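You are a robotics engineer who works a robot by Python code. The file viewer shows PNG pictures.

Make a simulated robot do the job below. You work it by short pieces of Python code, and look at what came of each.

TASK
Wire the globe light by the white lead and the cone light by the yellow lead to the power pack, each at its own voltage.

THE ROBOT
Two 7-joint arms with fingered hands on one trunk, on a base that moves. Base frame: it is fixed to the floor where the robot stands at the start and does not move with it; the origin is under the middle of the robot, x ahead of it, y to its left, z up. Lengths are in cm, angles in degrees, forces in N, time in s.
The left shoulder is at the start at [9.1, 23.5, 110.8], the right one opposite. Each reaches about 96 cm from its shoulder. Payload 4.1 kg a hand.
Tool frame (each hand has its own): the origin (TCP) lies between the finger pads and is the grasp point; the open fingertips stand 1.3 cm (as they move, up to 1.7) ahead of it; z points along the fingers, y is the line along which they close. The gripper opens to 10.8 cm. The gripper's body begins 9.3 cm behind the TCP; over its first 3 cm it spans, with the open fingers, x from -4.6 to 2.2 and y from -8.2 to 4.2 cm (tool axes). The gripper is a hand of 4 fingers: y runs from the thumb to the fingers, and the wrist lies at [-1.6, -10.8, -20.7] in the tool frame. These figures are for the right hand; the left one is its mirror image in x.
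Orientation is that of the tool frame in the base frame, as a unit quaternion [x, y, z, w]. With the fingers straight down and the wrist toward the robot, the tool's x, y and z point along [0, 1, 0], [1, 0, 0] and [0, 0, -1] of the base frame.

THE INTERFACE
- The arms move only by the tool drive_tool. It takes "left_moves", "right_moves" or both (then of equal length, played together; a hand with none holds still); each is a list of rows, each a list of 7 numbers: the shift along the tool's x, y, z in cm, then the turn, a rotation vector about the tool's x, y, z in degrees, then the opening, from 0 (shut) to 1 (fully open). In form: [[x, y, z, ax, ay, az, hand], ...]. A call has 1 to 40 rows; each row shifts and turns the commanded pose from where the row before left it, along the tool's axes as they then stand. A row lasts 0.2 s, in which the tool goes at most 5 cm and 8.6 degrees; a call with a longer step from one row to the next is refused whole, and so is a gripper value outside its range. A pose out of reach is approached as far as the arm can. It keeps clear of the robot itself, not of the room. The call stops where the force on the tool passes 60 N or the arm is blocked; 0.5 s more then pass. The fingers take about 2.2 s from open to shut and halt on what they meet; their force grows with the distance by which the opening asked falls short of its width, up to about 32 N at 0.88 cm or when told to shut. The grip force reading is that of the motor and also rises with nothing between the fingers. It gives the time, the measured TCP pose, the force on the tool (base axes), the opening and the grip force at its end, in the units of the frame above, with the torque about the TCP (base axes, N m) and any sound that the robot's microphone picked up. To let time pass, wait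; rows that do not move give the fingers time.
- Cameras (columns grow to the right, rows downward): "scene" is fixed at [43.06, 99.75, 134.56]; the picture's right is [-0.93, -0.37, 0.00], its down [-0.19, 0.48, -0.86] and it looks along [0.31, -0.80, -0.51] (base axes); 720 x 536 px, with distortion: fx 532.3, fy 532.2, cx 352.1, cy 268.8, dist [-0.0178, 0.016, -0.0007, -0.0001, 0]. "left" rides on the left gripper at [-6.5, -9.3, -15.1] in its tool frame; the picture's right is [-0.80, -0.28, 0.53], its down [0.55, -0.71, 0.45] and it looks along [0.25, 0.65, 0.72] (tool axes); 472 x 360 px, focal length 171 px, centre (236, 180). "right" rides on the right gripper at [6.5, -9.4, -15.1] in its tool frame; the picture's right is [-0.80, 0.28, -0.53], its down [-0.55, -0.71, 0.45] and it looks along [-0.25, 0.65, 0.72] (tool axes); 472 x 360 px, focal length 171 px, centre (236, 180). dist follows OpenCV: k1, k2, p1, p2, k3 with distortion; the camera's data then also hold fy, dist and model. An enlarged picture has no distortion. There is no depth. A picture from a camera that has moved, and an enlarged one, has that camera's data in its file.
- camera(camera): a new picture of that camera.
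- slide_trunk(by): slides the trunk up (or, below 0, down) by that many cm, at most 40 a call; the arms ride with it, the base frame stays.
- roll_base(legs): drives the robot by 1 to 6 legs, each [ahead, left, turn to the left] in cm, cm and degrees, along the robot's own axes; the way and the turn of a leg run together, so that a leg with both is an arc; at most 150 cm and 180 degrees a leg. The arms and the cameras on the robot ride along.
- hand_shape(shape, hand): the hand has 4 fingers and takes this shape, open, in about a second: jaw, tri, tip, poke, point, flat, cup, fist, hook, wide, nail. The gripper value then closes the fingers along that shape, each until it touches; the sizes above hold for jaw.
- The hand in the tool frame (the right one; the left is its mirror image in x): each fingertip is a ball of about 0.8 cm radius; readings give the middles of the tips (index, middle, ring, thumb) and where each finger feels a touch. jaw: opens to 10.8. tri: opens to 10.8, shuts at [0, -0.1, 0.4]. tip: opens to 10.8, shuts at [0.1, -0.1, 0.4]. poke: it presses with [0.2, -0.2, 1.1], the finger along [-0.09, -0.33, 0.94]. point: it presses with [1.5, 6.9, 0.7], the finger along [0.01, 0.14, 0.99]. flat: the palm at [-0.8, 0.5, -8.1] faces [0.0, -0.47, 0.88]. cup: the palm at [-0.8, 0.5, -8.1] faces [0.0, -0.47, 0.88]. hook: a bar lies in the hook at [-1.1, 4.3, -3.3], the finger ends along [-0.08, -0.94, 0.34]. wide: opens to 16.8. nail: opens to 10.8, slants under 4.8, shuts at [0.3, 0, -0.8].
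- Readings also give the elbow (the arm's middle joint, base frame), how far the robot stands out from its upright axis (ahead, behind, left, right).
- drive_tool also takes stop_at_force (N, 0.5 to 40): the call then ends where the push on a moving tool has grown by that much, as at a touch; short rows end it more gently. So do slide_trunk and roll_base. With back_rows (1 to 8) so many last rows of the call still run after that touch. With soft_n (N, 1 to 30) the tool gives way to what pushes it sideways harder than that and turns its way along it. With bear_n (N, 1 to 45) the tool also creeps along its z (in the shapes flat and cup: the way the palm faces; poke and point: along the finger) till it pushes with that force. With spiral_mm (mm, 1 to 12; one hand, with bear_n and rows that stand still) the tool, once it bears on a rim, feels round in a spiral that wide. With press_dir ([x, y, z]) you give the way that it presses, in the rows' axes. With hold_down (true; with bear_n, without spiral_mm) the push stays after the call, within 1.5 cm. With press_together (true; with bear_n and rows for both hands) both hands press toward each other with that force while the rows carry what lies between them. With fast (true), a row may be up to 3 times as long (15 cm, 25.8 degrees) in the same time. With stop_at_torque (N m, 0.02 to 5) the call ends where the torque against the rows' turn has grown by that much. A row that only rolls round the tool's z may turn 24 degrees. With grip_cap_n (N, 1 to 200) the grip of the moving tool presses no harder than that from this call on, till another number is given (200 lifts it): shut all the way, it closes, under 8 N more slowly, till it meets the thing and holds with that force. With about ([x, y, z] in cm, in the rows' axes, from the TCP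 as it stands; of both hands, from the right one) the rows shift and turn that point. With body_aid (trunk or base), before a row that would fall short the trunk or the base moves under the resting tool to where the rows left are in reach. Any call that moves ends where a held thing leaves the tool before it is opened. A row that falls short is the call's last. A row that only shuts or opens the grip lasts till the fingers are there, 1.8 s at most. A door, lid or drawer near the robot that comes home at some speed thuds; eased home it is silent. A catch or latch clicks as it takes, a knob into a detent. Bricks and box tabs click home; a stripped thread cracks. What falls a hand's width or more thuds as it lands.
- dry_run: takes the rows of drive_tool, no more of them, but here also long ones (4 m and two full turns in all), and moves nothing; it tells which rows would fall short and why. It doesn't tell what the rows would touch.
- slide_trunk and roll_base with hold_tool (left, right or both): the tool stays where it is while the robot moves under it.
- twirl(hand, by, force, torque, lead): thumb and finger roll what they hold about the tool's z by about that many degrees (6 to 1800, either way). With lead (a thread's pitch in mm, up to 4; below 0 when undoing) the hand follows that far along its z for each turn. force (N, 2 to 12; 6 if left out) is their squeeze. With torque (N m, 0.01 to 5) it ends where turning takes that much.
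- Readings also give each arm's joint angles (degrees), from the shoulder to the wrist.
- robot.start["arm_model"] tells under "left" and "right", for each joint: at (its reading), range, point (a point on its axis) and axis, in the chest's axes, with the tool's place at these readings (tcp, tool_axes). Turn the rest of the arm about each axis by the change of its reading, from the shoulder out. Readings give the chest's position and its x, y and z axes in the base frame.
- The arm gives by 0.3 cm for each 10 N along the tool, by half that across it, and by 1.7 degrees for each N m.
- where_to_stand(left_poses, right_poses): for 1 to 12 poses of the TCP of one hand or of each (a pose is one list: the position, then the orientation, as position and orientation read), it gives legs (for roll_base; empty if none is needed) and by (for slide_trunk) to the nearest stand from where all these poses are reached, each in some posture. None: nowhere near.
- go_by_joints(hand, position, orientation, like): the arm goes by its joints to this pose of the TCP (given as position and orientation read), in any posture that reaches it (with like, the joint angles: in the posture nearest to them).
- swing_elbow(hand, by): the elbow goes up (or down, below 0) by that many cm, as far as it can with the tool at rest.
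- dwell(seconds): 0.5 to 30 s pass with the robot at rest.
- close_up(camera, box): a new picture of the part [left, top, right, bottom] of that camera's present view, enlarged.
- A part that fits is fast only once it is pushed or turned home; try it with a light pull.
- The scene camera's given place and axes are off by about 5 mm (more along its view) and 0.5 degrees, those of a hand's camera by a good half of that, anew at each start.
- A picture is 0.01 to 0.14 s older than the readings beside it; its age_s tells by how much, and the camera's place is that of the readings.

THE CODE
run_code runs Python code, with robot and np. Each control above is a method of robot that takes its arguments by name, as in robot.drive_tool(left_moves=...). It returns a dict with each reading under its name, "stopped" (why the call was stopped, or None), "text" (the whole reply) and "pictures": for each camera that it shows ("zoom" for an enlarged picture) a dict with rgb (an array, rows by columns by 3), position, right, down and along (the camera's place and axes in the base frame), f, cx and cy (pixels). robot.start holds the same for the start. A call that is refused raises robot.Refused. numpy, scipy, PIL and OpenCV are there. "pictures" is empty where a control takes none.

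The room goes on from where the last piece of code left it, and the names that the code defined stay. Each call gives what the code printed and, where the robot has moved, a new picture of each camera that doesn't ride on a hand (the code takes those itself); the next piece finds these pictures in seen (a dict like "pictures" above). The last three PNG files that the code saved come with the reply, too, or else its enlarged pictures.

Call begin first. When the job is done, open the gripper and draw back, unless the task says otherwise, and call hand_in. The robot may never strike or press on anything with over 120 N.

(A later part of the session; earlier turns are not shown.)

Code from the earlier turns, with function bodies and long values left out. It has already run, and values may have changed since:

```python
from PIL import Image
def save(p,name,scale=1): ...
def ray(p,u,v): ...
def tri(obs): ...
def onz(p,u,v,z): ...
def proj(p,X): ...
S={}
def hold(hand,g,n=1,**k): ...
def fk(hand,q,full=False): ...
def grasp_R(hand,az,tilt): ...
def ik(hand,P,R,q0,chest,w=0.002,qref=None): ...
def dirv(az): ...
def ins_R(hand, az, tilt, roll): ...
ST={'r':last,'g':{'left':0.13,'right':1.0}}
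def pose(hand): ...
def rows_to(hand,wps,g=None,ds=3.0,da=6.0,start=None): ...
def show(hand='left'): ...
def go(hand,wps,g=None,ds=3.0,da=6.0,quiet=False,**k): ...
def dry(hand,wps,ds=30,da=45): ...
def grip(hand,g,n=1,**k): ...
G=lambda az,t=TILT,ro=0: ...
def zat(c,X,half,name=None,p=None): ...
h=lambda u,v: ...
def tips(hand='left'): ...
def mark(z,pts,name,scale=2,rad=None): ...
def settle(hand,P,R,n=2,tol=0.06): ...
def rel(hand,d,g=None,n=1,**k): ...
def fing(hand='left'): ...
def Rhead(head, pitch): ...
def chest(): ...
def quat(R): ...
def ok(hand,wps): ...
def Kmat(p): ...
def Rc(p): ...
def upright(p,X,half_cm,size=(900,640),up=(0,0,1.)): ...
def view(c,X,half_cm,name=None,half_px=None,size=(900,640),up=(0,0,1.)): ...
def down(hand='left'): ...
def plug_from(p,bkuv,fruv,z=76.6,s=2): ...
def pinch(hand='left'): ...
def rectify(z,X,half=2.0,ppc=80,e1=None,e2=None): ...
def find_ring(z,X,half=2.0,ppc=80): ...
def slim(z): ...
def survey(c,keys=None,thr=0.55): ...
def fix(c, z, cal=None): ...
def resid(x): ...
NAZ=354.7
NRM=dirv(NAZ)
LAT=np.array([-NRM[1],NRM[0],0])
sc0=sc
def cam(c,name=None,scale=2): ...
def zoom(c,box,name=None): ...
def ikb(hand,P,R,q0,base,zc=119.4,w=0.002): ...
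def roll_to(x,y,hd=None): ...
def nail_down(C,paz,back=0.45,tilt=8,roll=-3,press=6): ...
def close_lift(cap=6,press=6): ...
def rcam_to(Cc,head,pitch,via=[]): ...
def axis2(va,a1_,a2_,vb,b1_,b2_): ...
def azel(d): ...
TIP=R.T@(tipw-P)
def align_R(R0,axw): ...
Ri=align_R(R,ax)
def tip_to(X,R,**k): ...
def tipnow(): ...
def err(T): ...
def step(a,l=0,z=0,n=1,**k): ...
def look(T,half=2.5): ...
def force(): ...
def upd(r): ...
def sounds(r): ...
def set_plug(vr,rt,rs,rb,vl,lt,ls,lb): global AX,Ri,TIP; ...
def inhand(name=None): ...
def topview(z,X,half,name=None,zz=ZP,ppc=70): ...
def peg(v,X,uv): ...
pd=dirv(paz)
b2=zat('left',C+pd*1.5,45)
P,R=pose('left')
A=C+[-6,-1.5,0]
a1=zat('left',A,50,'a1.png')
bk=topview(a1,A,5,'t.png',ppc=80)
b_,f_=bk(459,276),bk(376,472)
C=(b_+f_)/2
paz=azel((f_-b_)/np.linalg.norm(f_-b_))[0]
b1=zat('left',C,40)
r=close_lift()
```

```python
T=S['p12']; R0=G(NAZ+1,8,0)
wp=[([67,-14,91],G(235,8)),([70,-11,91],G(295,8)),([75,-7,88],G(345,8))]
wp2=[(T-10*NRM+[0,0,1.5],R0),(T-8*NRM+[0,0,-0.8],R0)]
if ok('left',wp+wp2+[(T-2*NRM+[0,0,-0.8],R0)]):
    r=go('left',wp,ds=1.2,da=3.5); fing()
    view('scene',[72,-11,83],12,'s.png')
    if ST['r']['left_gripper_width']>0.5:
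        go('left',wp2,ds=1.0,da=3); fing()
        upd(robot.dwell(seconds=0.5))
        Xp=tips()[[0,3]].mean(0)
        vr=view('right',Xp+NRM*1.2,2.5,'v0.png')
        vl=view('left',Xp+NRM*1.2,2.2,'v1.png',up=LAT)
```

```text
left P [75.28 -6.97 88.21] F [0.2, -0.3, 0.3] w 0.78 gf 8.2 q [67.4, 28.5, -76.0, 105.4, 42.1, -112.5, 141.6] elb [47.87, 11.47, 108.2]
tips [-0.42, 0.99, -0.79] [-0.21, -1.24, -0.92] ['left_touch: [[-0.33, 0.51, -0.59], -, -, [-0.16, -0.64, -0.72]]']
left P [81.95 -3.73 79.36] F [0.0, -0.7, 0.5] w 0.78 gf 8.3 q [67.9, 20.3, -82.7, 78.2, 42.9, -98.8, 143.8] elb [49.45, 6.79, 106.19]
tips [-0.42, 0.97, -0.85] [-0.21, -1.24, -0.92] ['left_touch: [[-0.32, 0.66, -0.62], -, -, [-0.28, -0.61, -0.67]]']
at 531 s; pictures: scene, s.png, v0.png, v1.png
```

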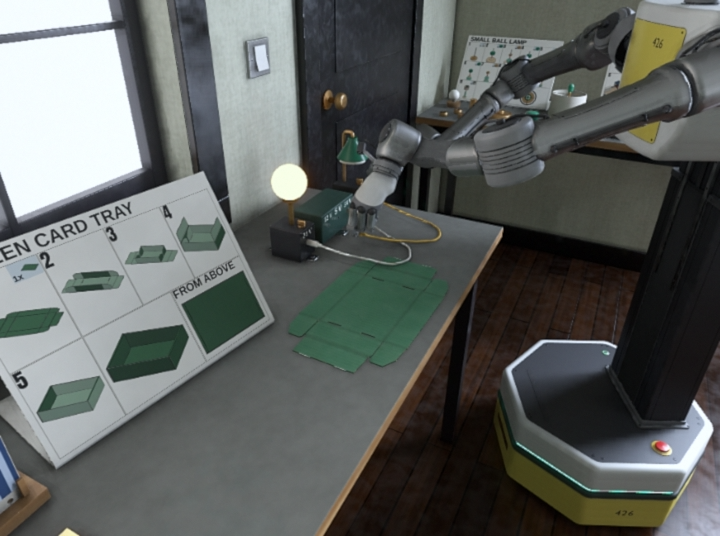

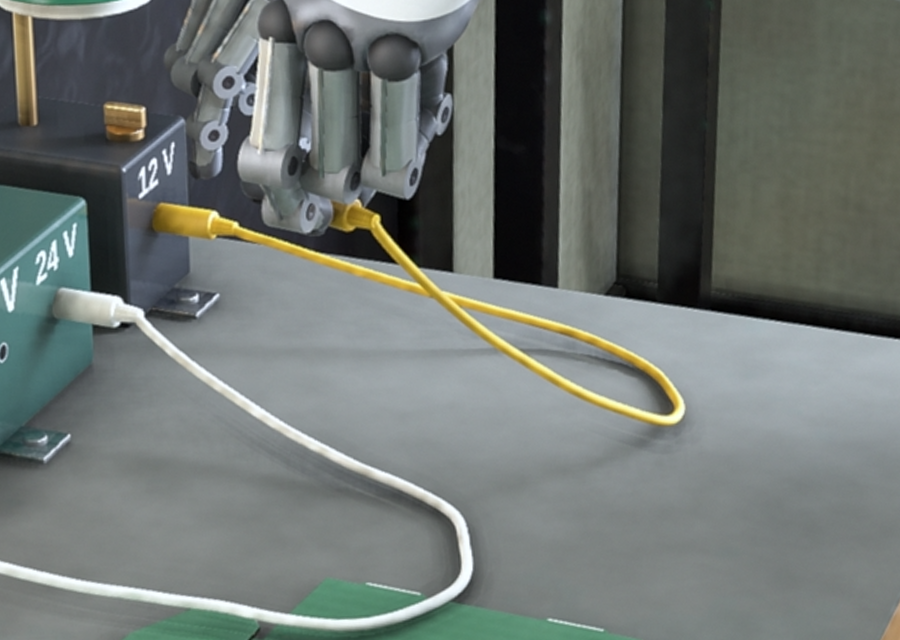

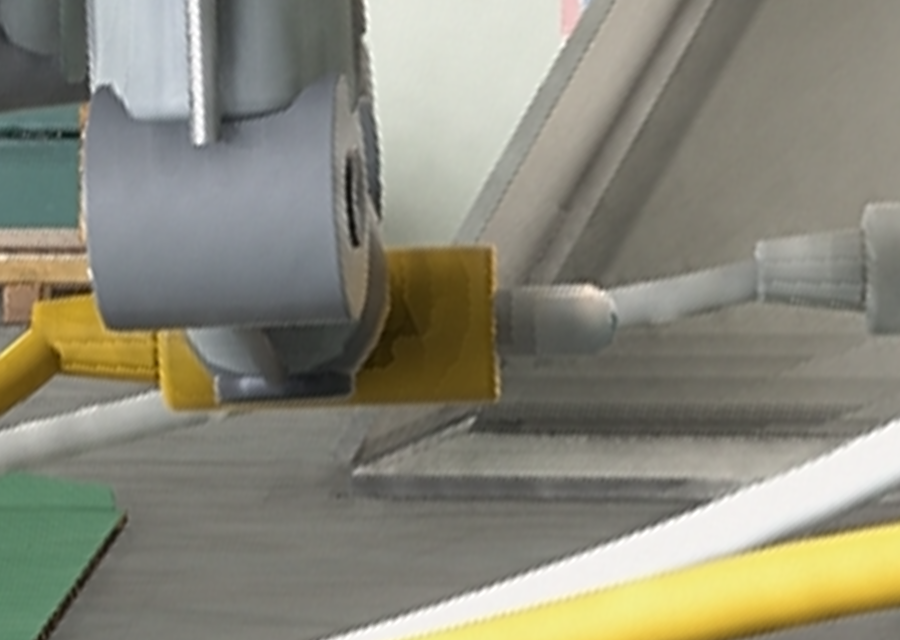

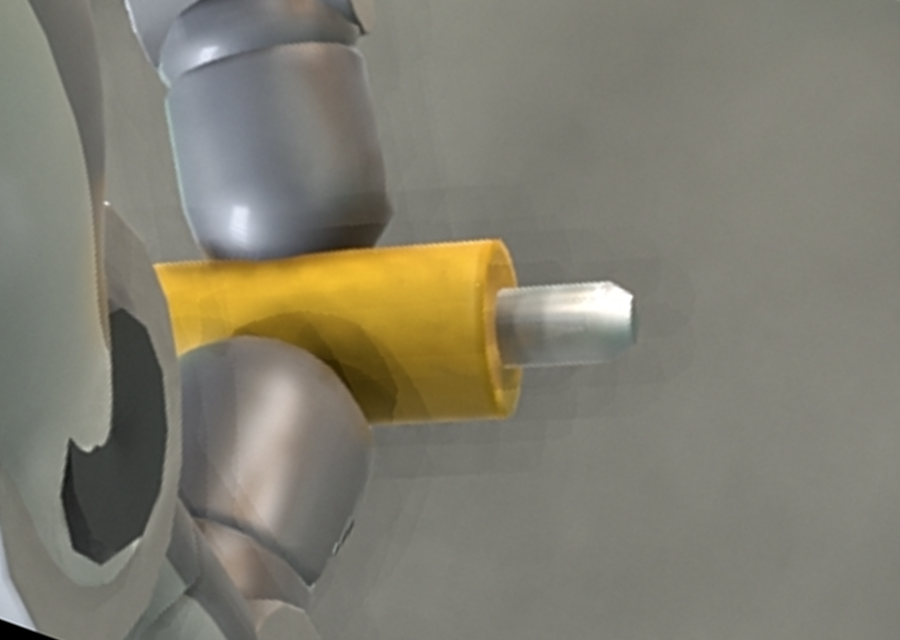

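```python
set_plug(vr,(616,318),(496,322),(165,332),vl,(632,321),(501,329),(160,349))
rcam_to([76,-52,88],57,32)
if ok('left',[(T+0.6*NRM-Ri@TIP,Ri)]):
    tip_to(T-2.5*NRM,Ri,ds=1.0); tip_to(T-0.7*NRM,Ri,ds=0.5,stop_at_force=4); force()
vr,vl=look(T,2.2)
zoom('scene',[260,130,420,250],'s.png');
```

```text
[84.55 -4.28 80.31] [0.02 0.02] [0. 0.] 0.9066983396405608 (np.float64(350.7), np.float64(1.9))
in tool [-2.75 -0.36 -0.55] [-0.99 -0.09  0.12] pinch [-0.32 -0.14 -0.89]
tilt 6.606391054671475
tcp [ 90.15 -42.14  80.18]
right P [ 90.14 -42.08  80.3 ] F [0.5, -0.5, -0.1] w 2.28 gf 0.0 q [25.3, 66.5, -54.4, 98.6, 44.3, 2.4, 19.2] elb [55.37, -80.16, 104.87]
left P [84.85 -4.08 79.36] F [-0.8, 0.2, 0.3] w 0.78 gf 8.2 q [70.4, 13.9, -81.9, 64.4, 46.1, -97.3, 140.0] elb [51.66, 2.43, 107.13]
left P [86.53 -4.04 79.4 ] F [0.7, -0.1, -0.3] w 0.78 gf 7.8 q [71.5, 11.0, -82.2, 57.7, 46.4, -94.8, 137.8] elb [52.23, 0.38, 107.04]
   force n,l,z [-0.25 -0.46 -0.17] gf 8.3 w 0.78 err [-0.73  0.04 -0.01]
at 535 s; pictures: scene, v0.png, v1.png, s.png
```

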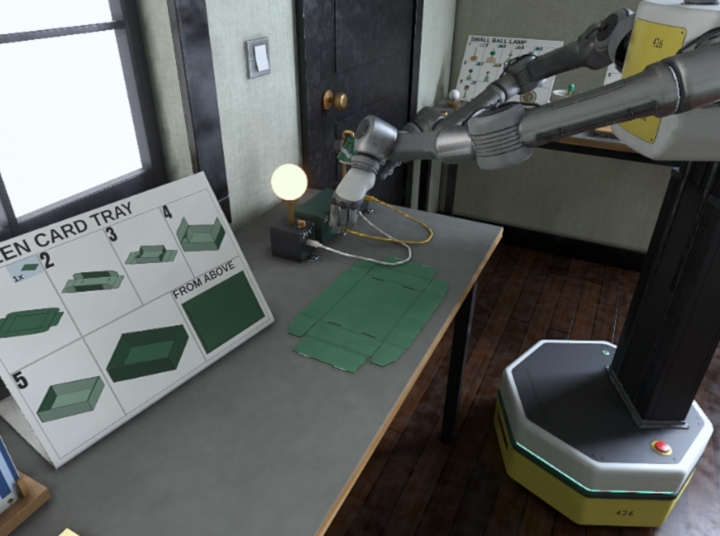

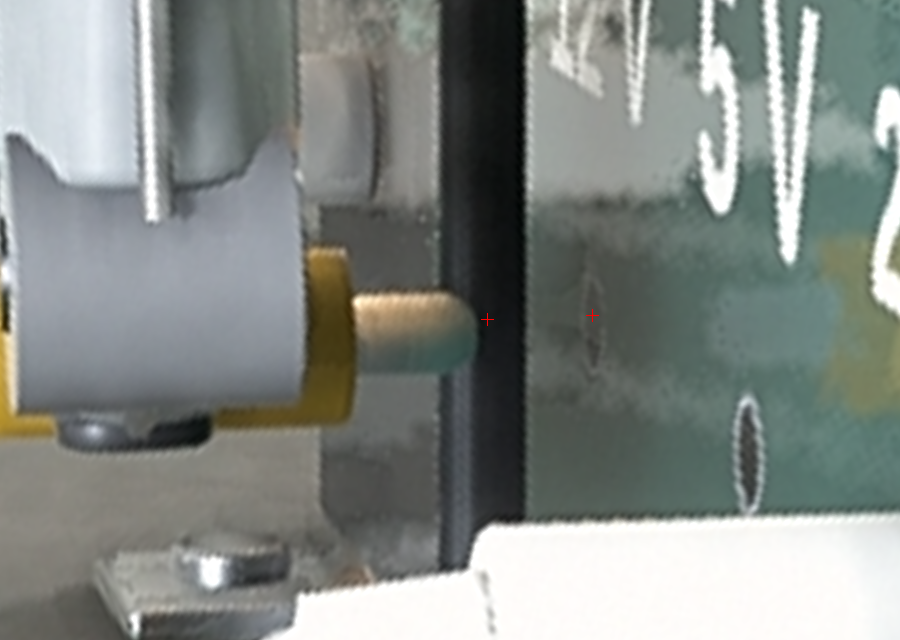

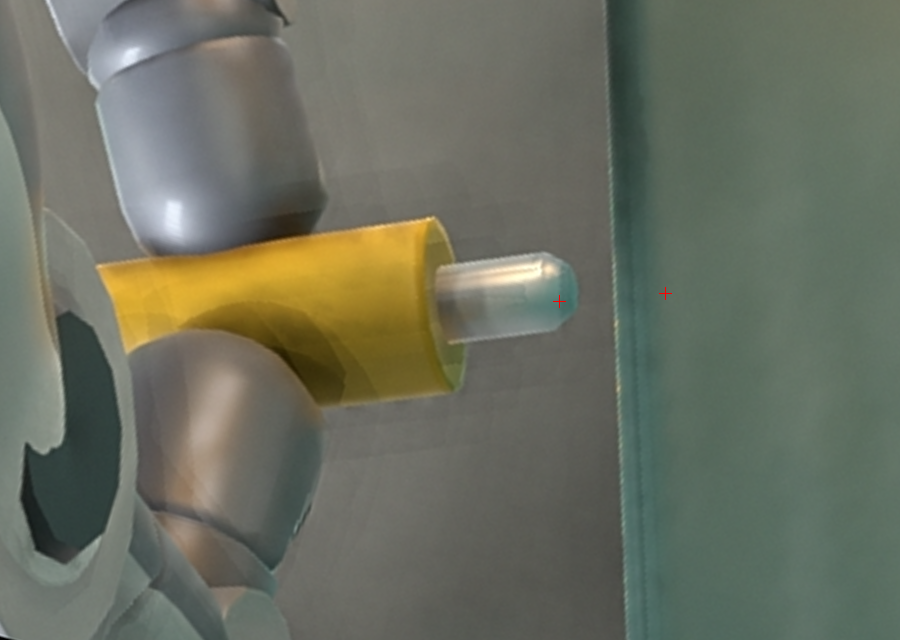

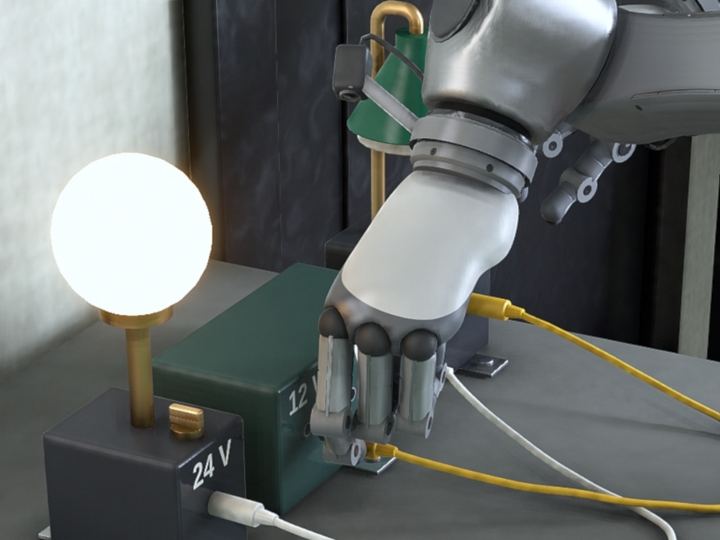

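```python
step(0.3,-0.1,0.04,n=2)
r=step(1.0,0,0,n=12,stop_at_force=3); force(); fing()
vr,vl=look(T,1.8)
```

```text
left P [86.7  -4.18 79.41] F [-0.5, -0.1, 0.0] w 0.78 gf 8.3 q [71.7, 10.5, -82.3, 56.8, 46.4, -94.5, 137.5] elb [52.44, 0.19, 107.04]
   err [-0.55 -0.07  0.01]
STOPPED: stopped in row 12 (left hand): the force on the tool changed by as much as was asked; the 
left P [87.59 -4.16 79.38] F [-2.9, -1.1, -0.1] w 0.74 gf 7.6 q [72.3, 8.6, -82.5, 52.6, 46.8, -92.9, 135.8] elb [52.58, -1.42, 107.15]
   err [ 0.33  0.03 -0.02]
   force n,l,z [-3.05 -0.11 -0.05] gf 7.9 w 0.76 err [ 0.33  0.03 -0.02]
tips [-0.33, 1.01, -0.81] [-0.21, -1.24, -0.92] ['left_touch: [[-0.36, 0.43, -0.62], -, -, [-0.18, -0.57, -0.69]]']
at 539 s; pictures: scene, v0.png, v1.png
```

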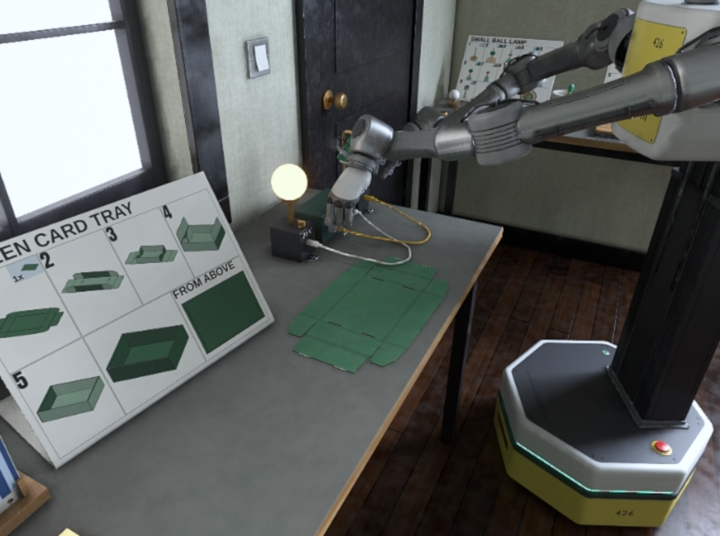

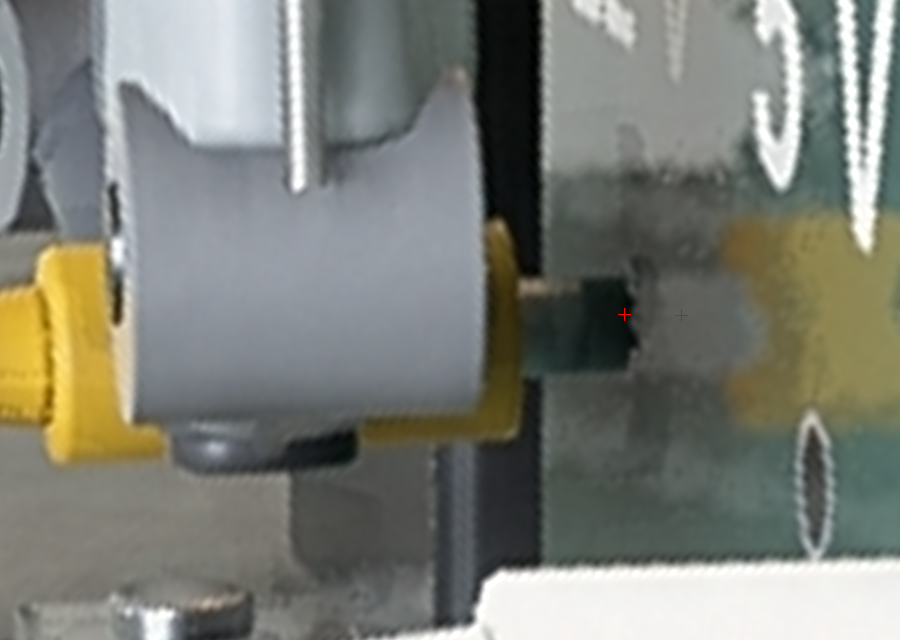

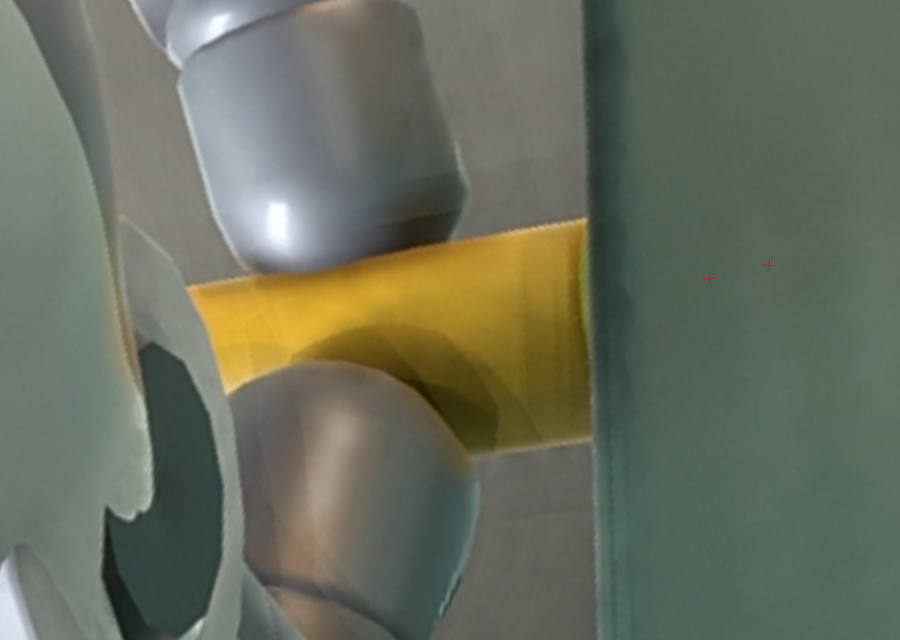

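```python
grip('left',0.0,n=3,grip_cap_n=12)
r=step(0.55,0.03,0.05,n=8,stop_at_force=5); force(); fing()
vr,vl=look(T,1.8)
```

```text
left P [87.6  -4.18 79.39] F [-2.4, -0.41, 0.2] w 0.75 gf 12.4 q [72.3, 8.6, -82.5, 52.6, 46.8, -92.9, 135.8] elb [52.65, -1.37, 107.36]
STOPPED: stopped in row 8 (left hand): the force on the tool changed by as much as was asked; the c
left P [87.83 -4.29 79.47] F [-1.2, 0.5, 0.2] w 0.69 gf 11.9 q [72.5, 8.2, -82.4, 51.6, 46.8, -92.7, 135.4] elb [52.79, -1.7, 107.42]
   err [ 0.58 -0.08  0.07]
   force n,l,z [-1.84 -0.84  0.1 ] gf 12.2 w 0.63 err [ 0.59 -0.07  0.07]
tips [-0.29, 0.99, -0.81] [-0.21, -1.24, -0.92] ['left_touch: [[-0.2, 0.54, -0.53], -, -, [-0.24, -0.65, -0.67]]']
at 543 s; pictures: scene, v0.png, v1.png
```

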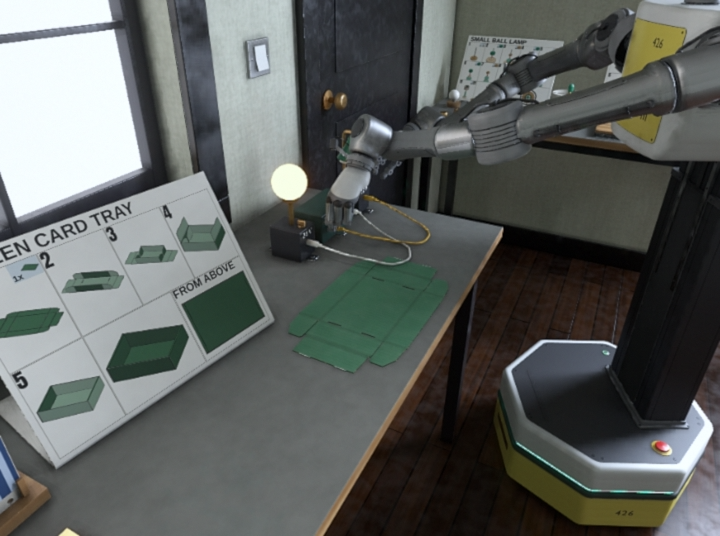

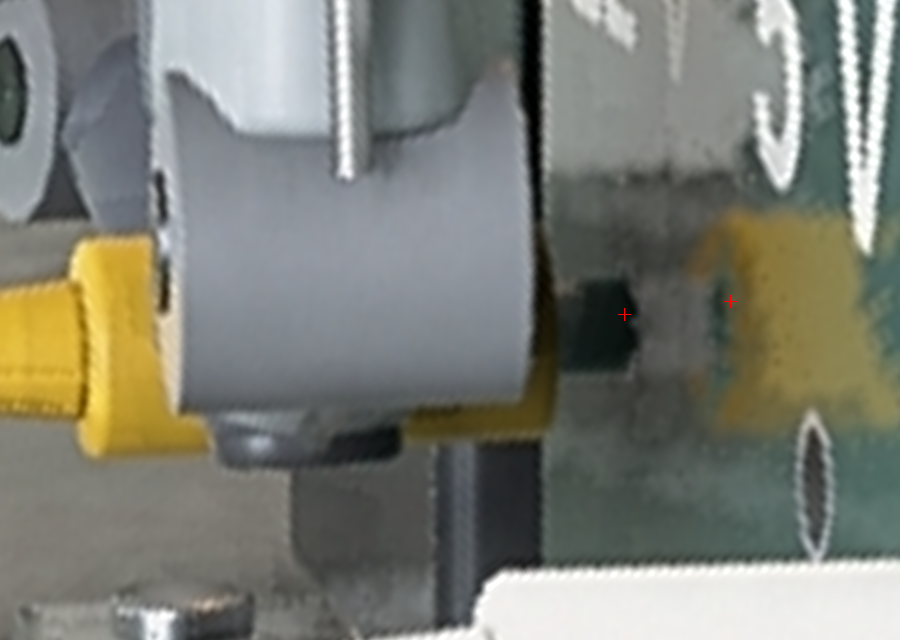

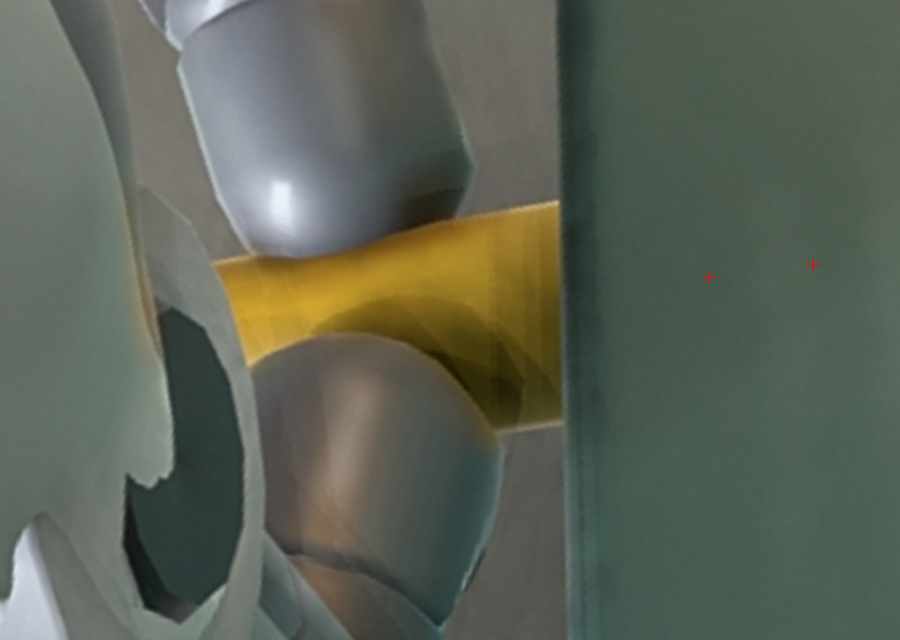

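```python
step(-0.05,0,0,n=1)
grip('left',0.18)
step(-1.68,0.0,-0.55,n=3)
grip('left',0.0,n=4,grip_cap_n=8); force(); fing()
vr,vl=look(T-NRM*1.0)
```

```text
left P [87.85 -4.36 79.41] F [-2.9, -0.1, -0.1] w 0.56 gf 12.1 q [72.5, 8.2, -82.4, 51.6, 46.8, -92.6, 135.3] elb [52.79, -1.7, 107.42]
   err [ 0.61 -0.14  0.01]
left P [87.75 -4.12 79.56] F [-0.54, 0.11, 0.26] w 1.99 gf 0.0 q [72.4, 8.6, -82.2, 52.3, 46.7, -93.0, 135.5] elb [52.67, -1.31, 107.55]
left P [86.08 -4.04 78.98] F [0.2, 0.3, -0.2] w 1.99 gf 0.0 q [70.4, 11.5, -81.7, 59.2, 45.1, -95.4, 138.3] elb [52.05, 0.77, 106.62]
   err [-1.18  0.01 -0.42]
left P [86.05 -4.04 78.98] F [-0.74, -0.1, 0.07] w 0.01 gf 8.5 q [70.4, 11.5, -81.6, 59.1, 45.2, -95.4, 138.3] elb [52.05, 0.77, 106.62]
   force n,l,z [-1.64 -0.41  0.09] gf 8.6 w 0.01 err [-1.2   0.01 -0.42]
tips [-0.27, 0.78, -0.7] [-0.26, -0.97, -0.85] ['left_touch: [[-0.24, 0.23, -0.87], -, -, [-0.32, -0.4, -0.85]]']
at 549 s; pictures: scene, v0.png, v1.png
```

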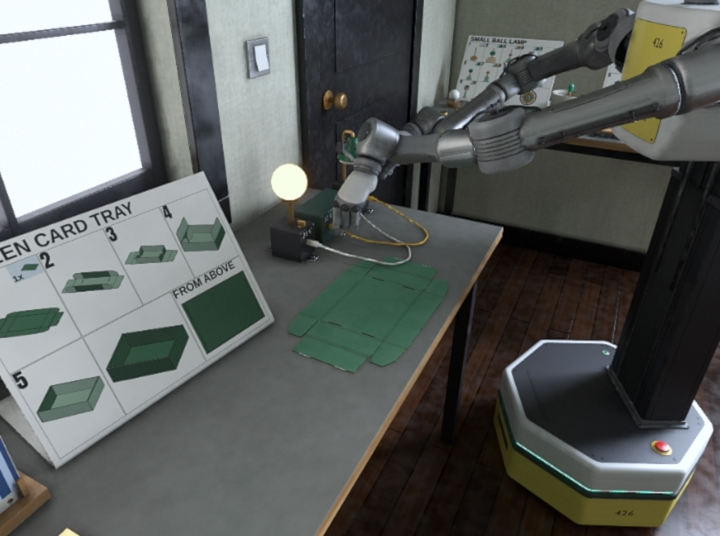

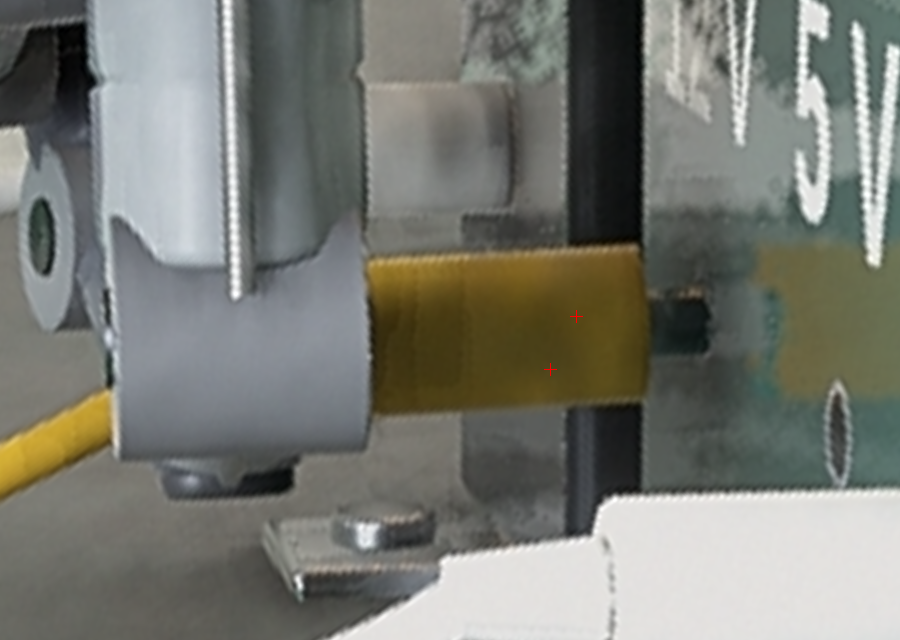

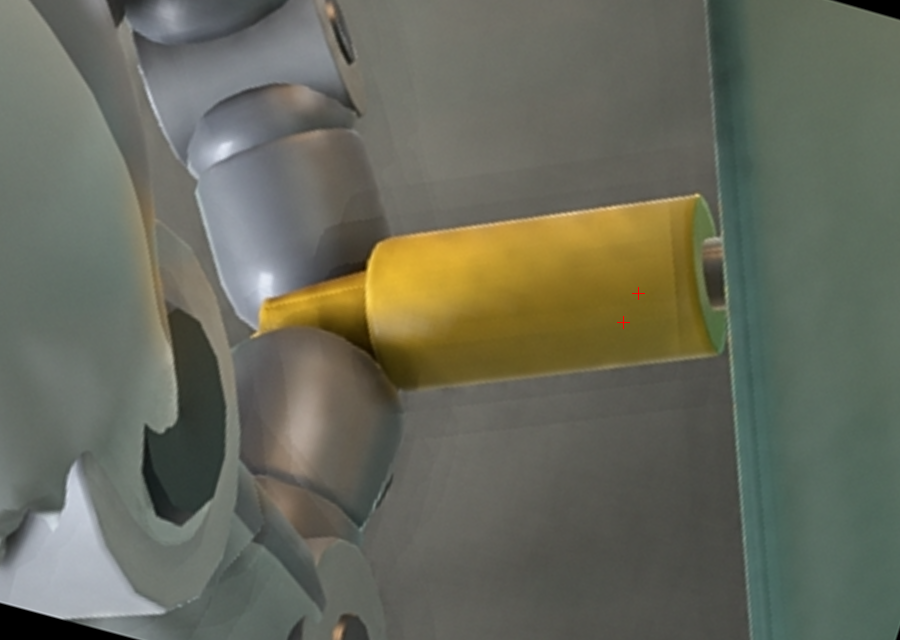

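```python
grip('left',0.0,n=3,grip_cap_n=16)
step(0,0,0.12,n=2); force()
r=step(1.0,0,0,n=13,stop_at_force=14); force(); fing()
vr,vl=look(T-NRM*1.0)
```

```text
left P [86.04 -4.02 78.97] F [-2.04, 0.17, -0.01] w 0.01 gf 15.9 q [70.4, 11.5, -81.7, 59.1, 45.1, -95.4, 138.3] elb [52.05, 0.77, 106.62]
left P [85.85 -4.04 79.08] F [-3.8, 0.5, 0.4] w 0.01 gf 16.2 q [70.5, 11.5, -81.5, 59.3, 45.2, -95.6, 138.3] elb [52.02, 0.9, 106.6]
   err [-1.41 -0.01 -0.32]
   force n,l,z [-3.31 -0.07 -0.19] gf 16.1 w 0.01 err [-1.41 -0.01 -0.32]
   >>> heard: snap
left P [86.79 -4.06 78.97] F [-14.5, -0.3, -1.1] w 0.01 gf 16.3 q [71.1, 9.6, -81.8, 55.0, 45.6, -94.1, 136.7] elb [52.19, -0.37, 106.67]
   err [-0.47  0.06 -0.44]
   force n,l,z [-13.27  -2.26  -1.49] gf 15.9 w 0.01 err [-0.44  0.07 -0.48]
tips [-0.35, 0.72, -0.7] [-0.24, -0.89, -0.87] ['left_touch: [[-0.4, 0.34, -0.88], -, -, [-0.43, -0.49, -1.04]]']
at 555 s; pictures: scene, v0.png, v1.png
```

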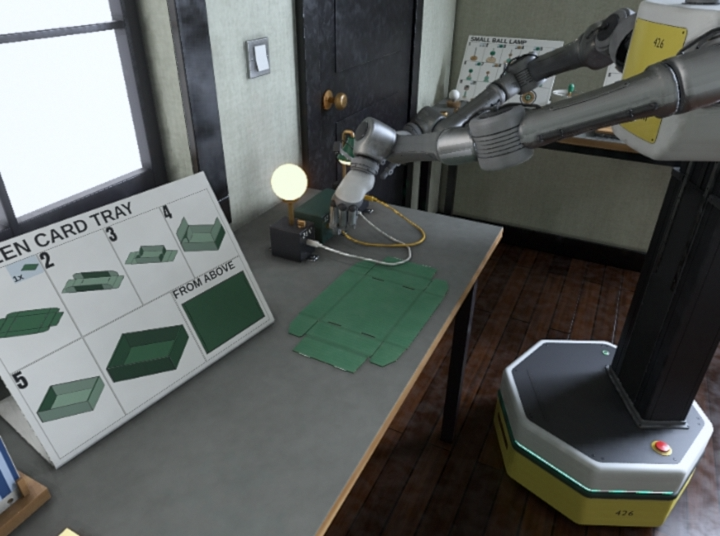

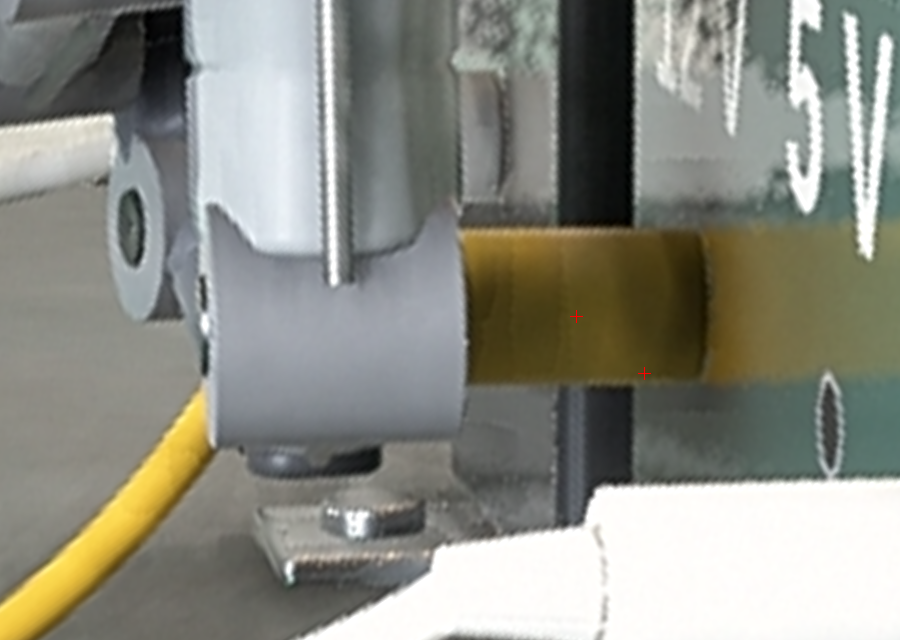

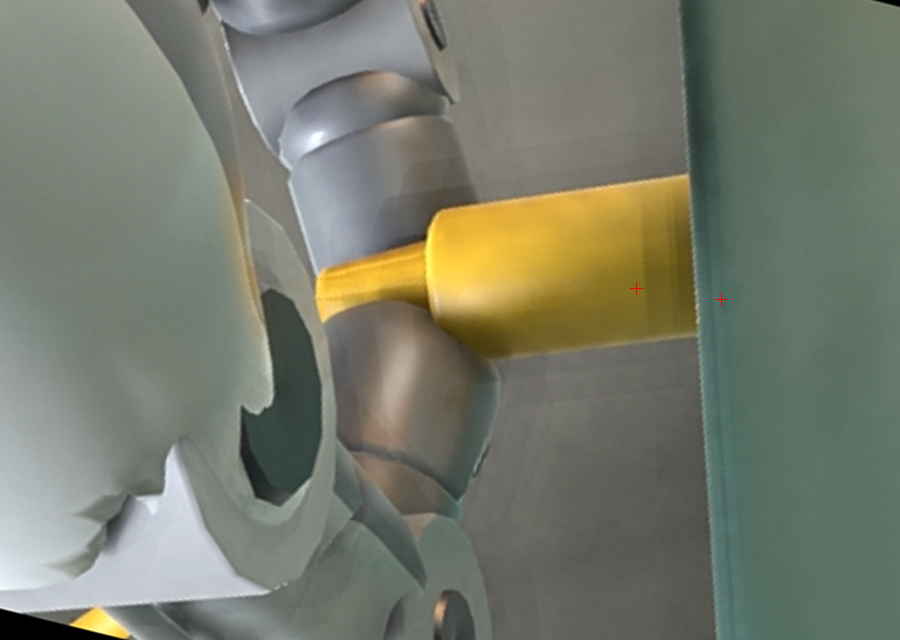

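```python
step(-0.45,0,0.05,n=4); force()
grip('left',0.22)
step(-1.2,0,4,n=3); step(-6,0,6,n=3)
wp=[([70,0,102],G(300,8))]
if ok('left',wp): go('left',wp)
upd(robot.dwell(seconds=3))
view('scene',[86,-9,85],13,'v0.png')
view('right',[89,-14,85],10,'v1.png')
view('left',[88,-10,83],14,'v2.png');
```

```text
left P [86.65 -4.16 79.04] F [-3.6, -1.1, -2.1] w 0.01 gf 16.0 q [70.8, 10.2, -81.5, 56.3, 45.3, -94.6, 137.2] elb [51.97, -0.28, 106.59]
   err [-0.6  -0.05 -0.37]
   force n,l,z [-2.74 -1.07 -1.93] gf 15.9 w 0.01 err [-0.61 -0.03 -0.36]
left P [86.67 -4.13 79.04] F [-1.6, -0.51, -1.03] w 2.55 gf 0.0 q [70.9, 10.3, -81.5, 56.5, 45.3, -94.8, 137.2] elb [52.14, -0.3, 106.47]
left P [85.48 -3.92 83.14] F [-0.8, 0.1, 1.0] w 2.55 gf 0.2 q [72.7, 15.0, -79.6, 66.5, 46.9, -100.7, 139.4] elb [52.06, 2.9, 108.66]
   err [-1.79  0.08  3.73]
left P [79.35 -3.52 89.24] F [-0.6, -0.1, -0.3] w 2.54 gf 0.1 q [73.1, 25.6, -76.5, 90.3, 51.1, -112.1, 147.5] elb [50.19, 9.27, 111.35]
   err [-7.93 -0.09  9.84]
left P [ 70.01   0.23 101.89] F [0.1, 0.4, 0.2] w 2.54 gf 0.0 q [77.5, 61.7, -74.5, 129.8, 51.2, -81.2, 102.3] elb [36.28, 24.96, 121.94]
at 566 s; pictures: scene, v0.png, v1.png, v2.png
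```

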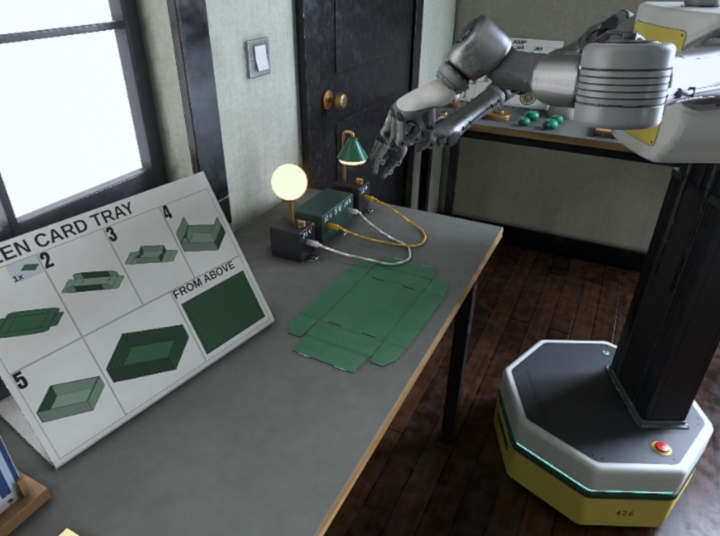

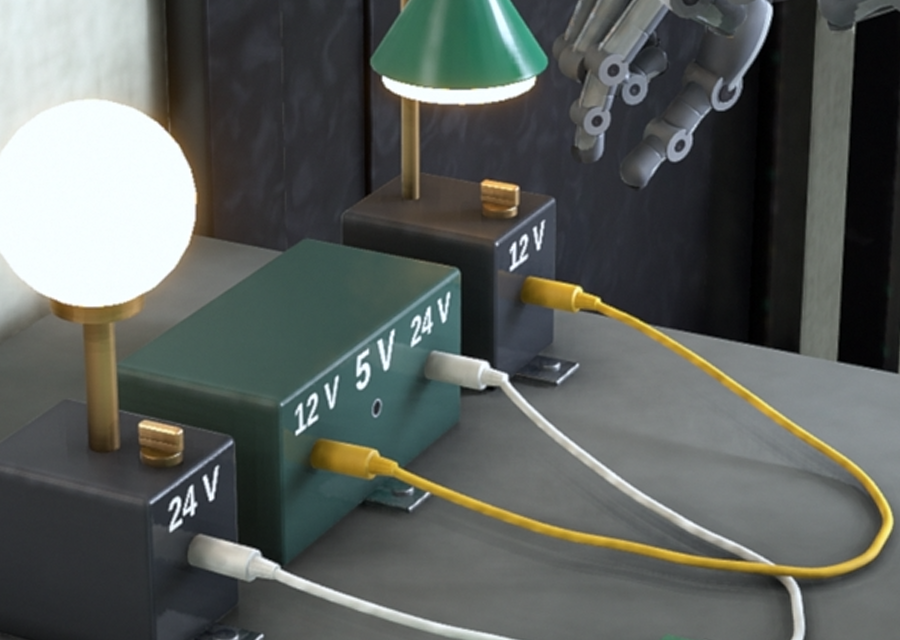

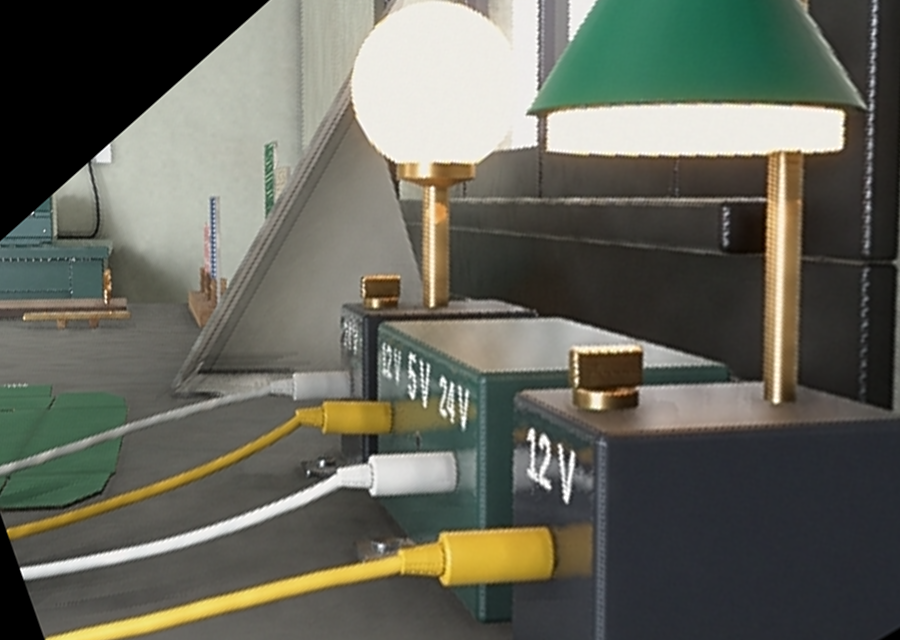

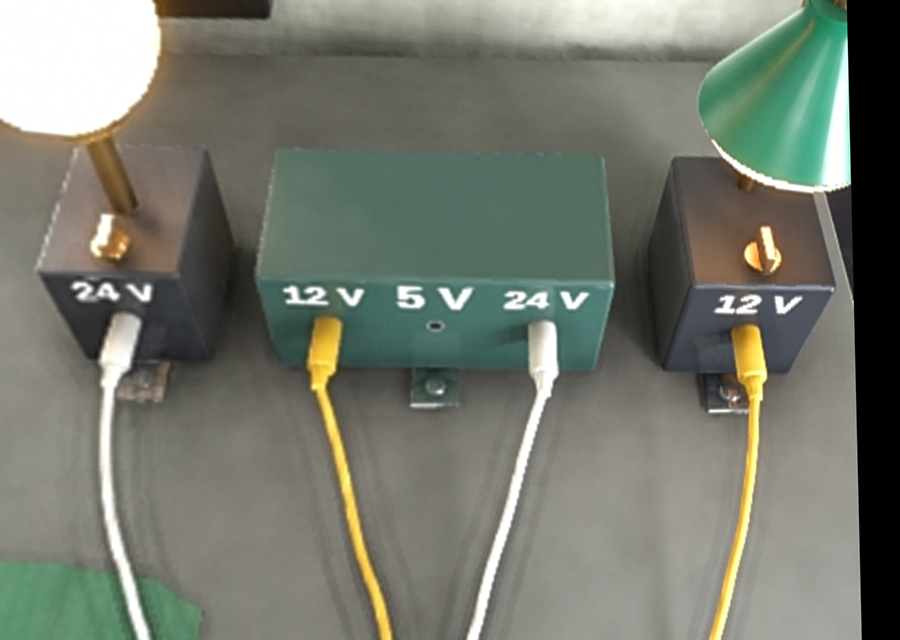

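```python
wp=[([85,-52,86],Rhead(45,25)),([78,-57,103],Rhead(20,10))]
if ok('right',wp): go('right',wp)
wp=[([66,4,108],G(290,8))]
if ok('left',wp): go('left',wp)
grip('left',1.0); grip('right',1.0)
upd(robot.dwell(seconds=8))
view('scene',[82,-8,83],17,'v0.png')
now=cam('scene'); Image.fromarray(((now['rgb'].astype(float)+sc0['rgb'].astype(float))/2).astype(np.uint8)).save('blend.png')
```

```text
right P [ 78.07 -56.87 103.05] F [0.1, 0.9, 0.1] w 2.28 gf 0.0 q [-20.2, 93.2, 14.6, 140.2, 49.2, -53.9, 60.2] elb [43.29, -90.12, 121.12]
left P [ 65.94   3.83 108.03] F [-0.5, 0.2, 0.1] w 2.54 gf 0.1 q [79.3, 74.3, -68.3, 134.2, 62.6, -73.2, 86.5] elb [29.14, 27.5, 126.26]
left P [ 65.97   3.83 108.02] F [-0.05, 0.14, -0.06] w 10.59 gf 0.1 q [79.3, 74.3, -68.3, 134.2, 62.6, -73.2, 86.5] elb [29.14, 27.5, 126.26]
right P [ 78.06 -56.85 103.07] F [0.01, -0.05, 0.05] w 10.07 gf 0.0 q [-20.1, 93.3, 14.5, 140.1, 49.3, -53.8, 60.1] elb [43.29, -90.12, 121.12]
at 586 s; pictures: scene, v0.png, blend.png
```

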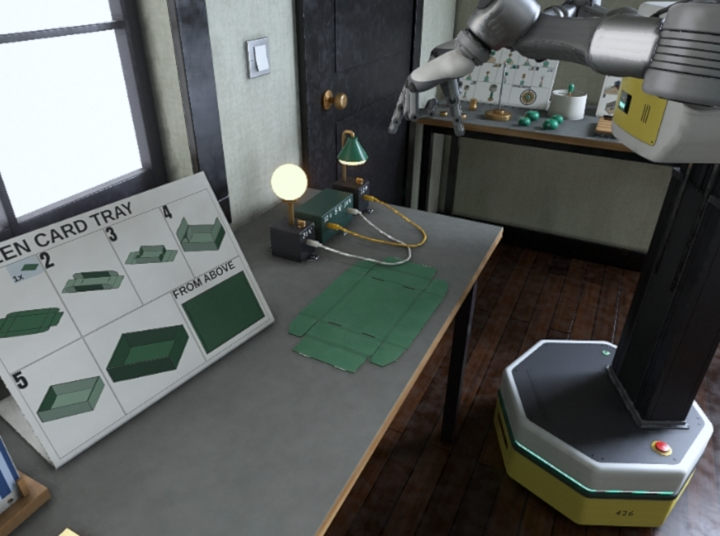

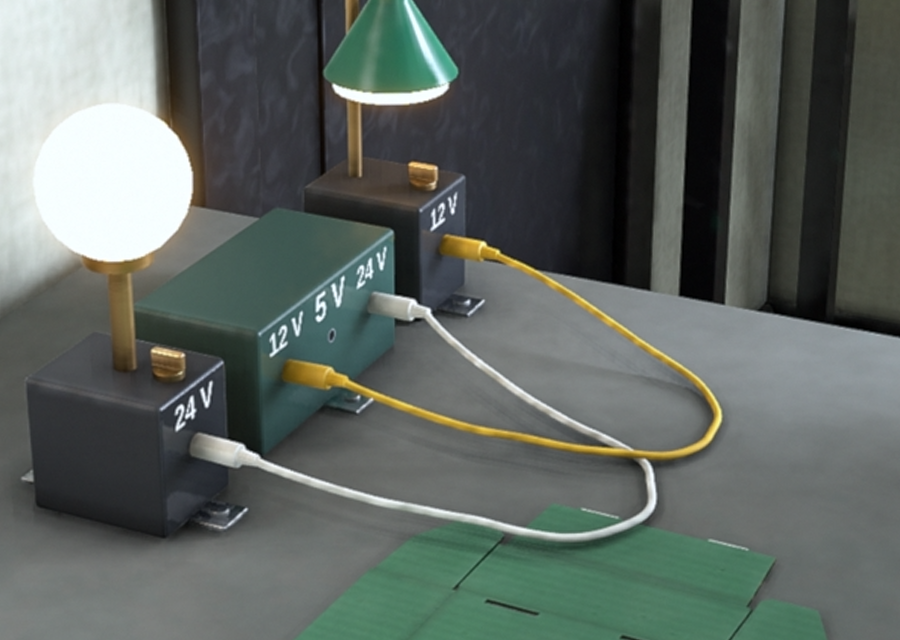

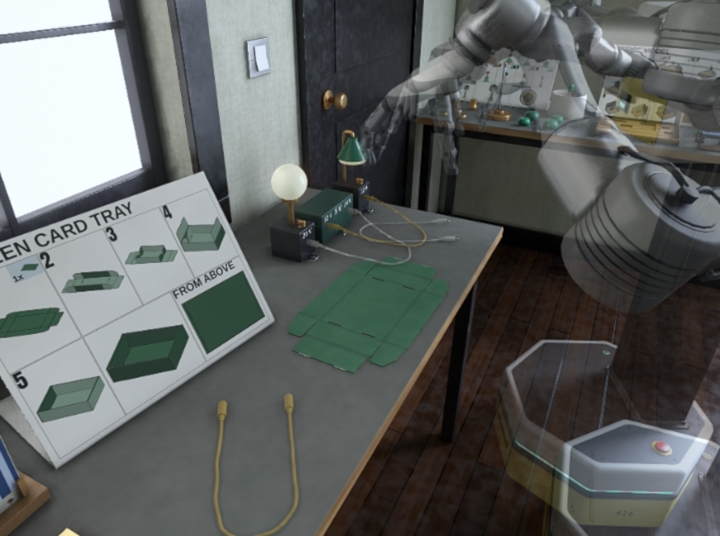

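Request:
hand_in()

```text
Handed in.
```

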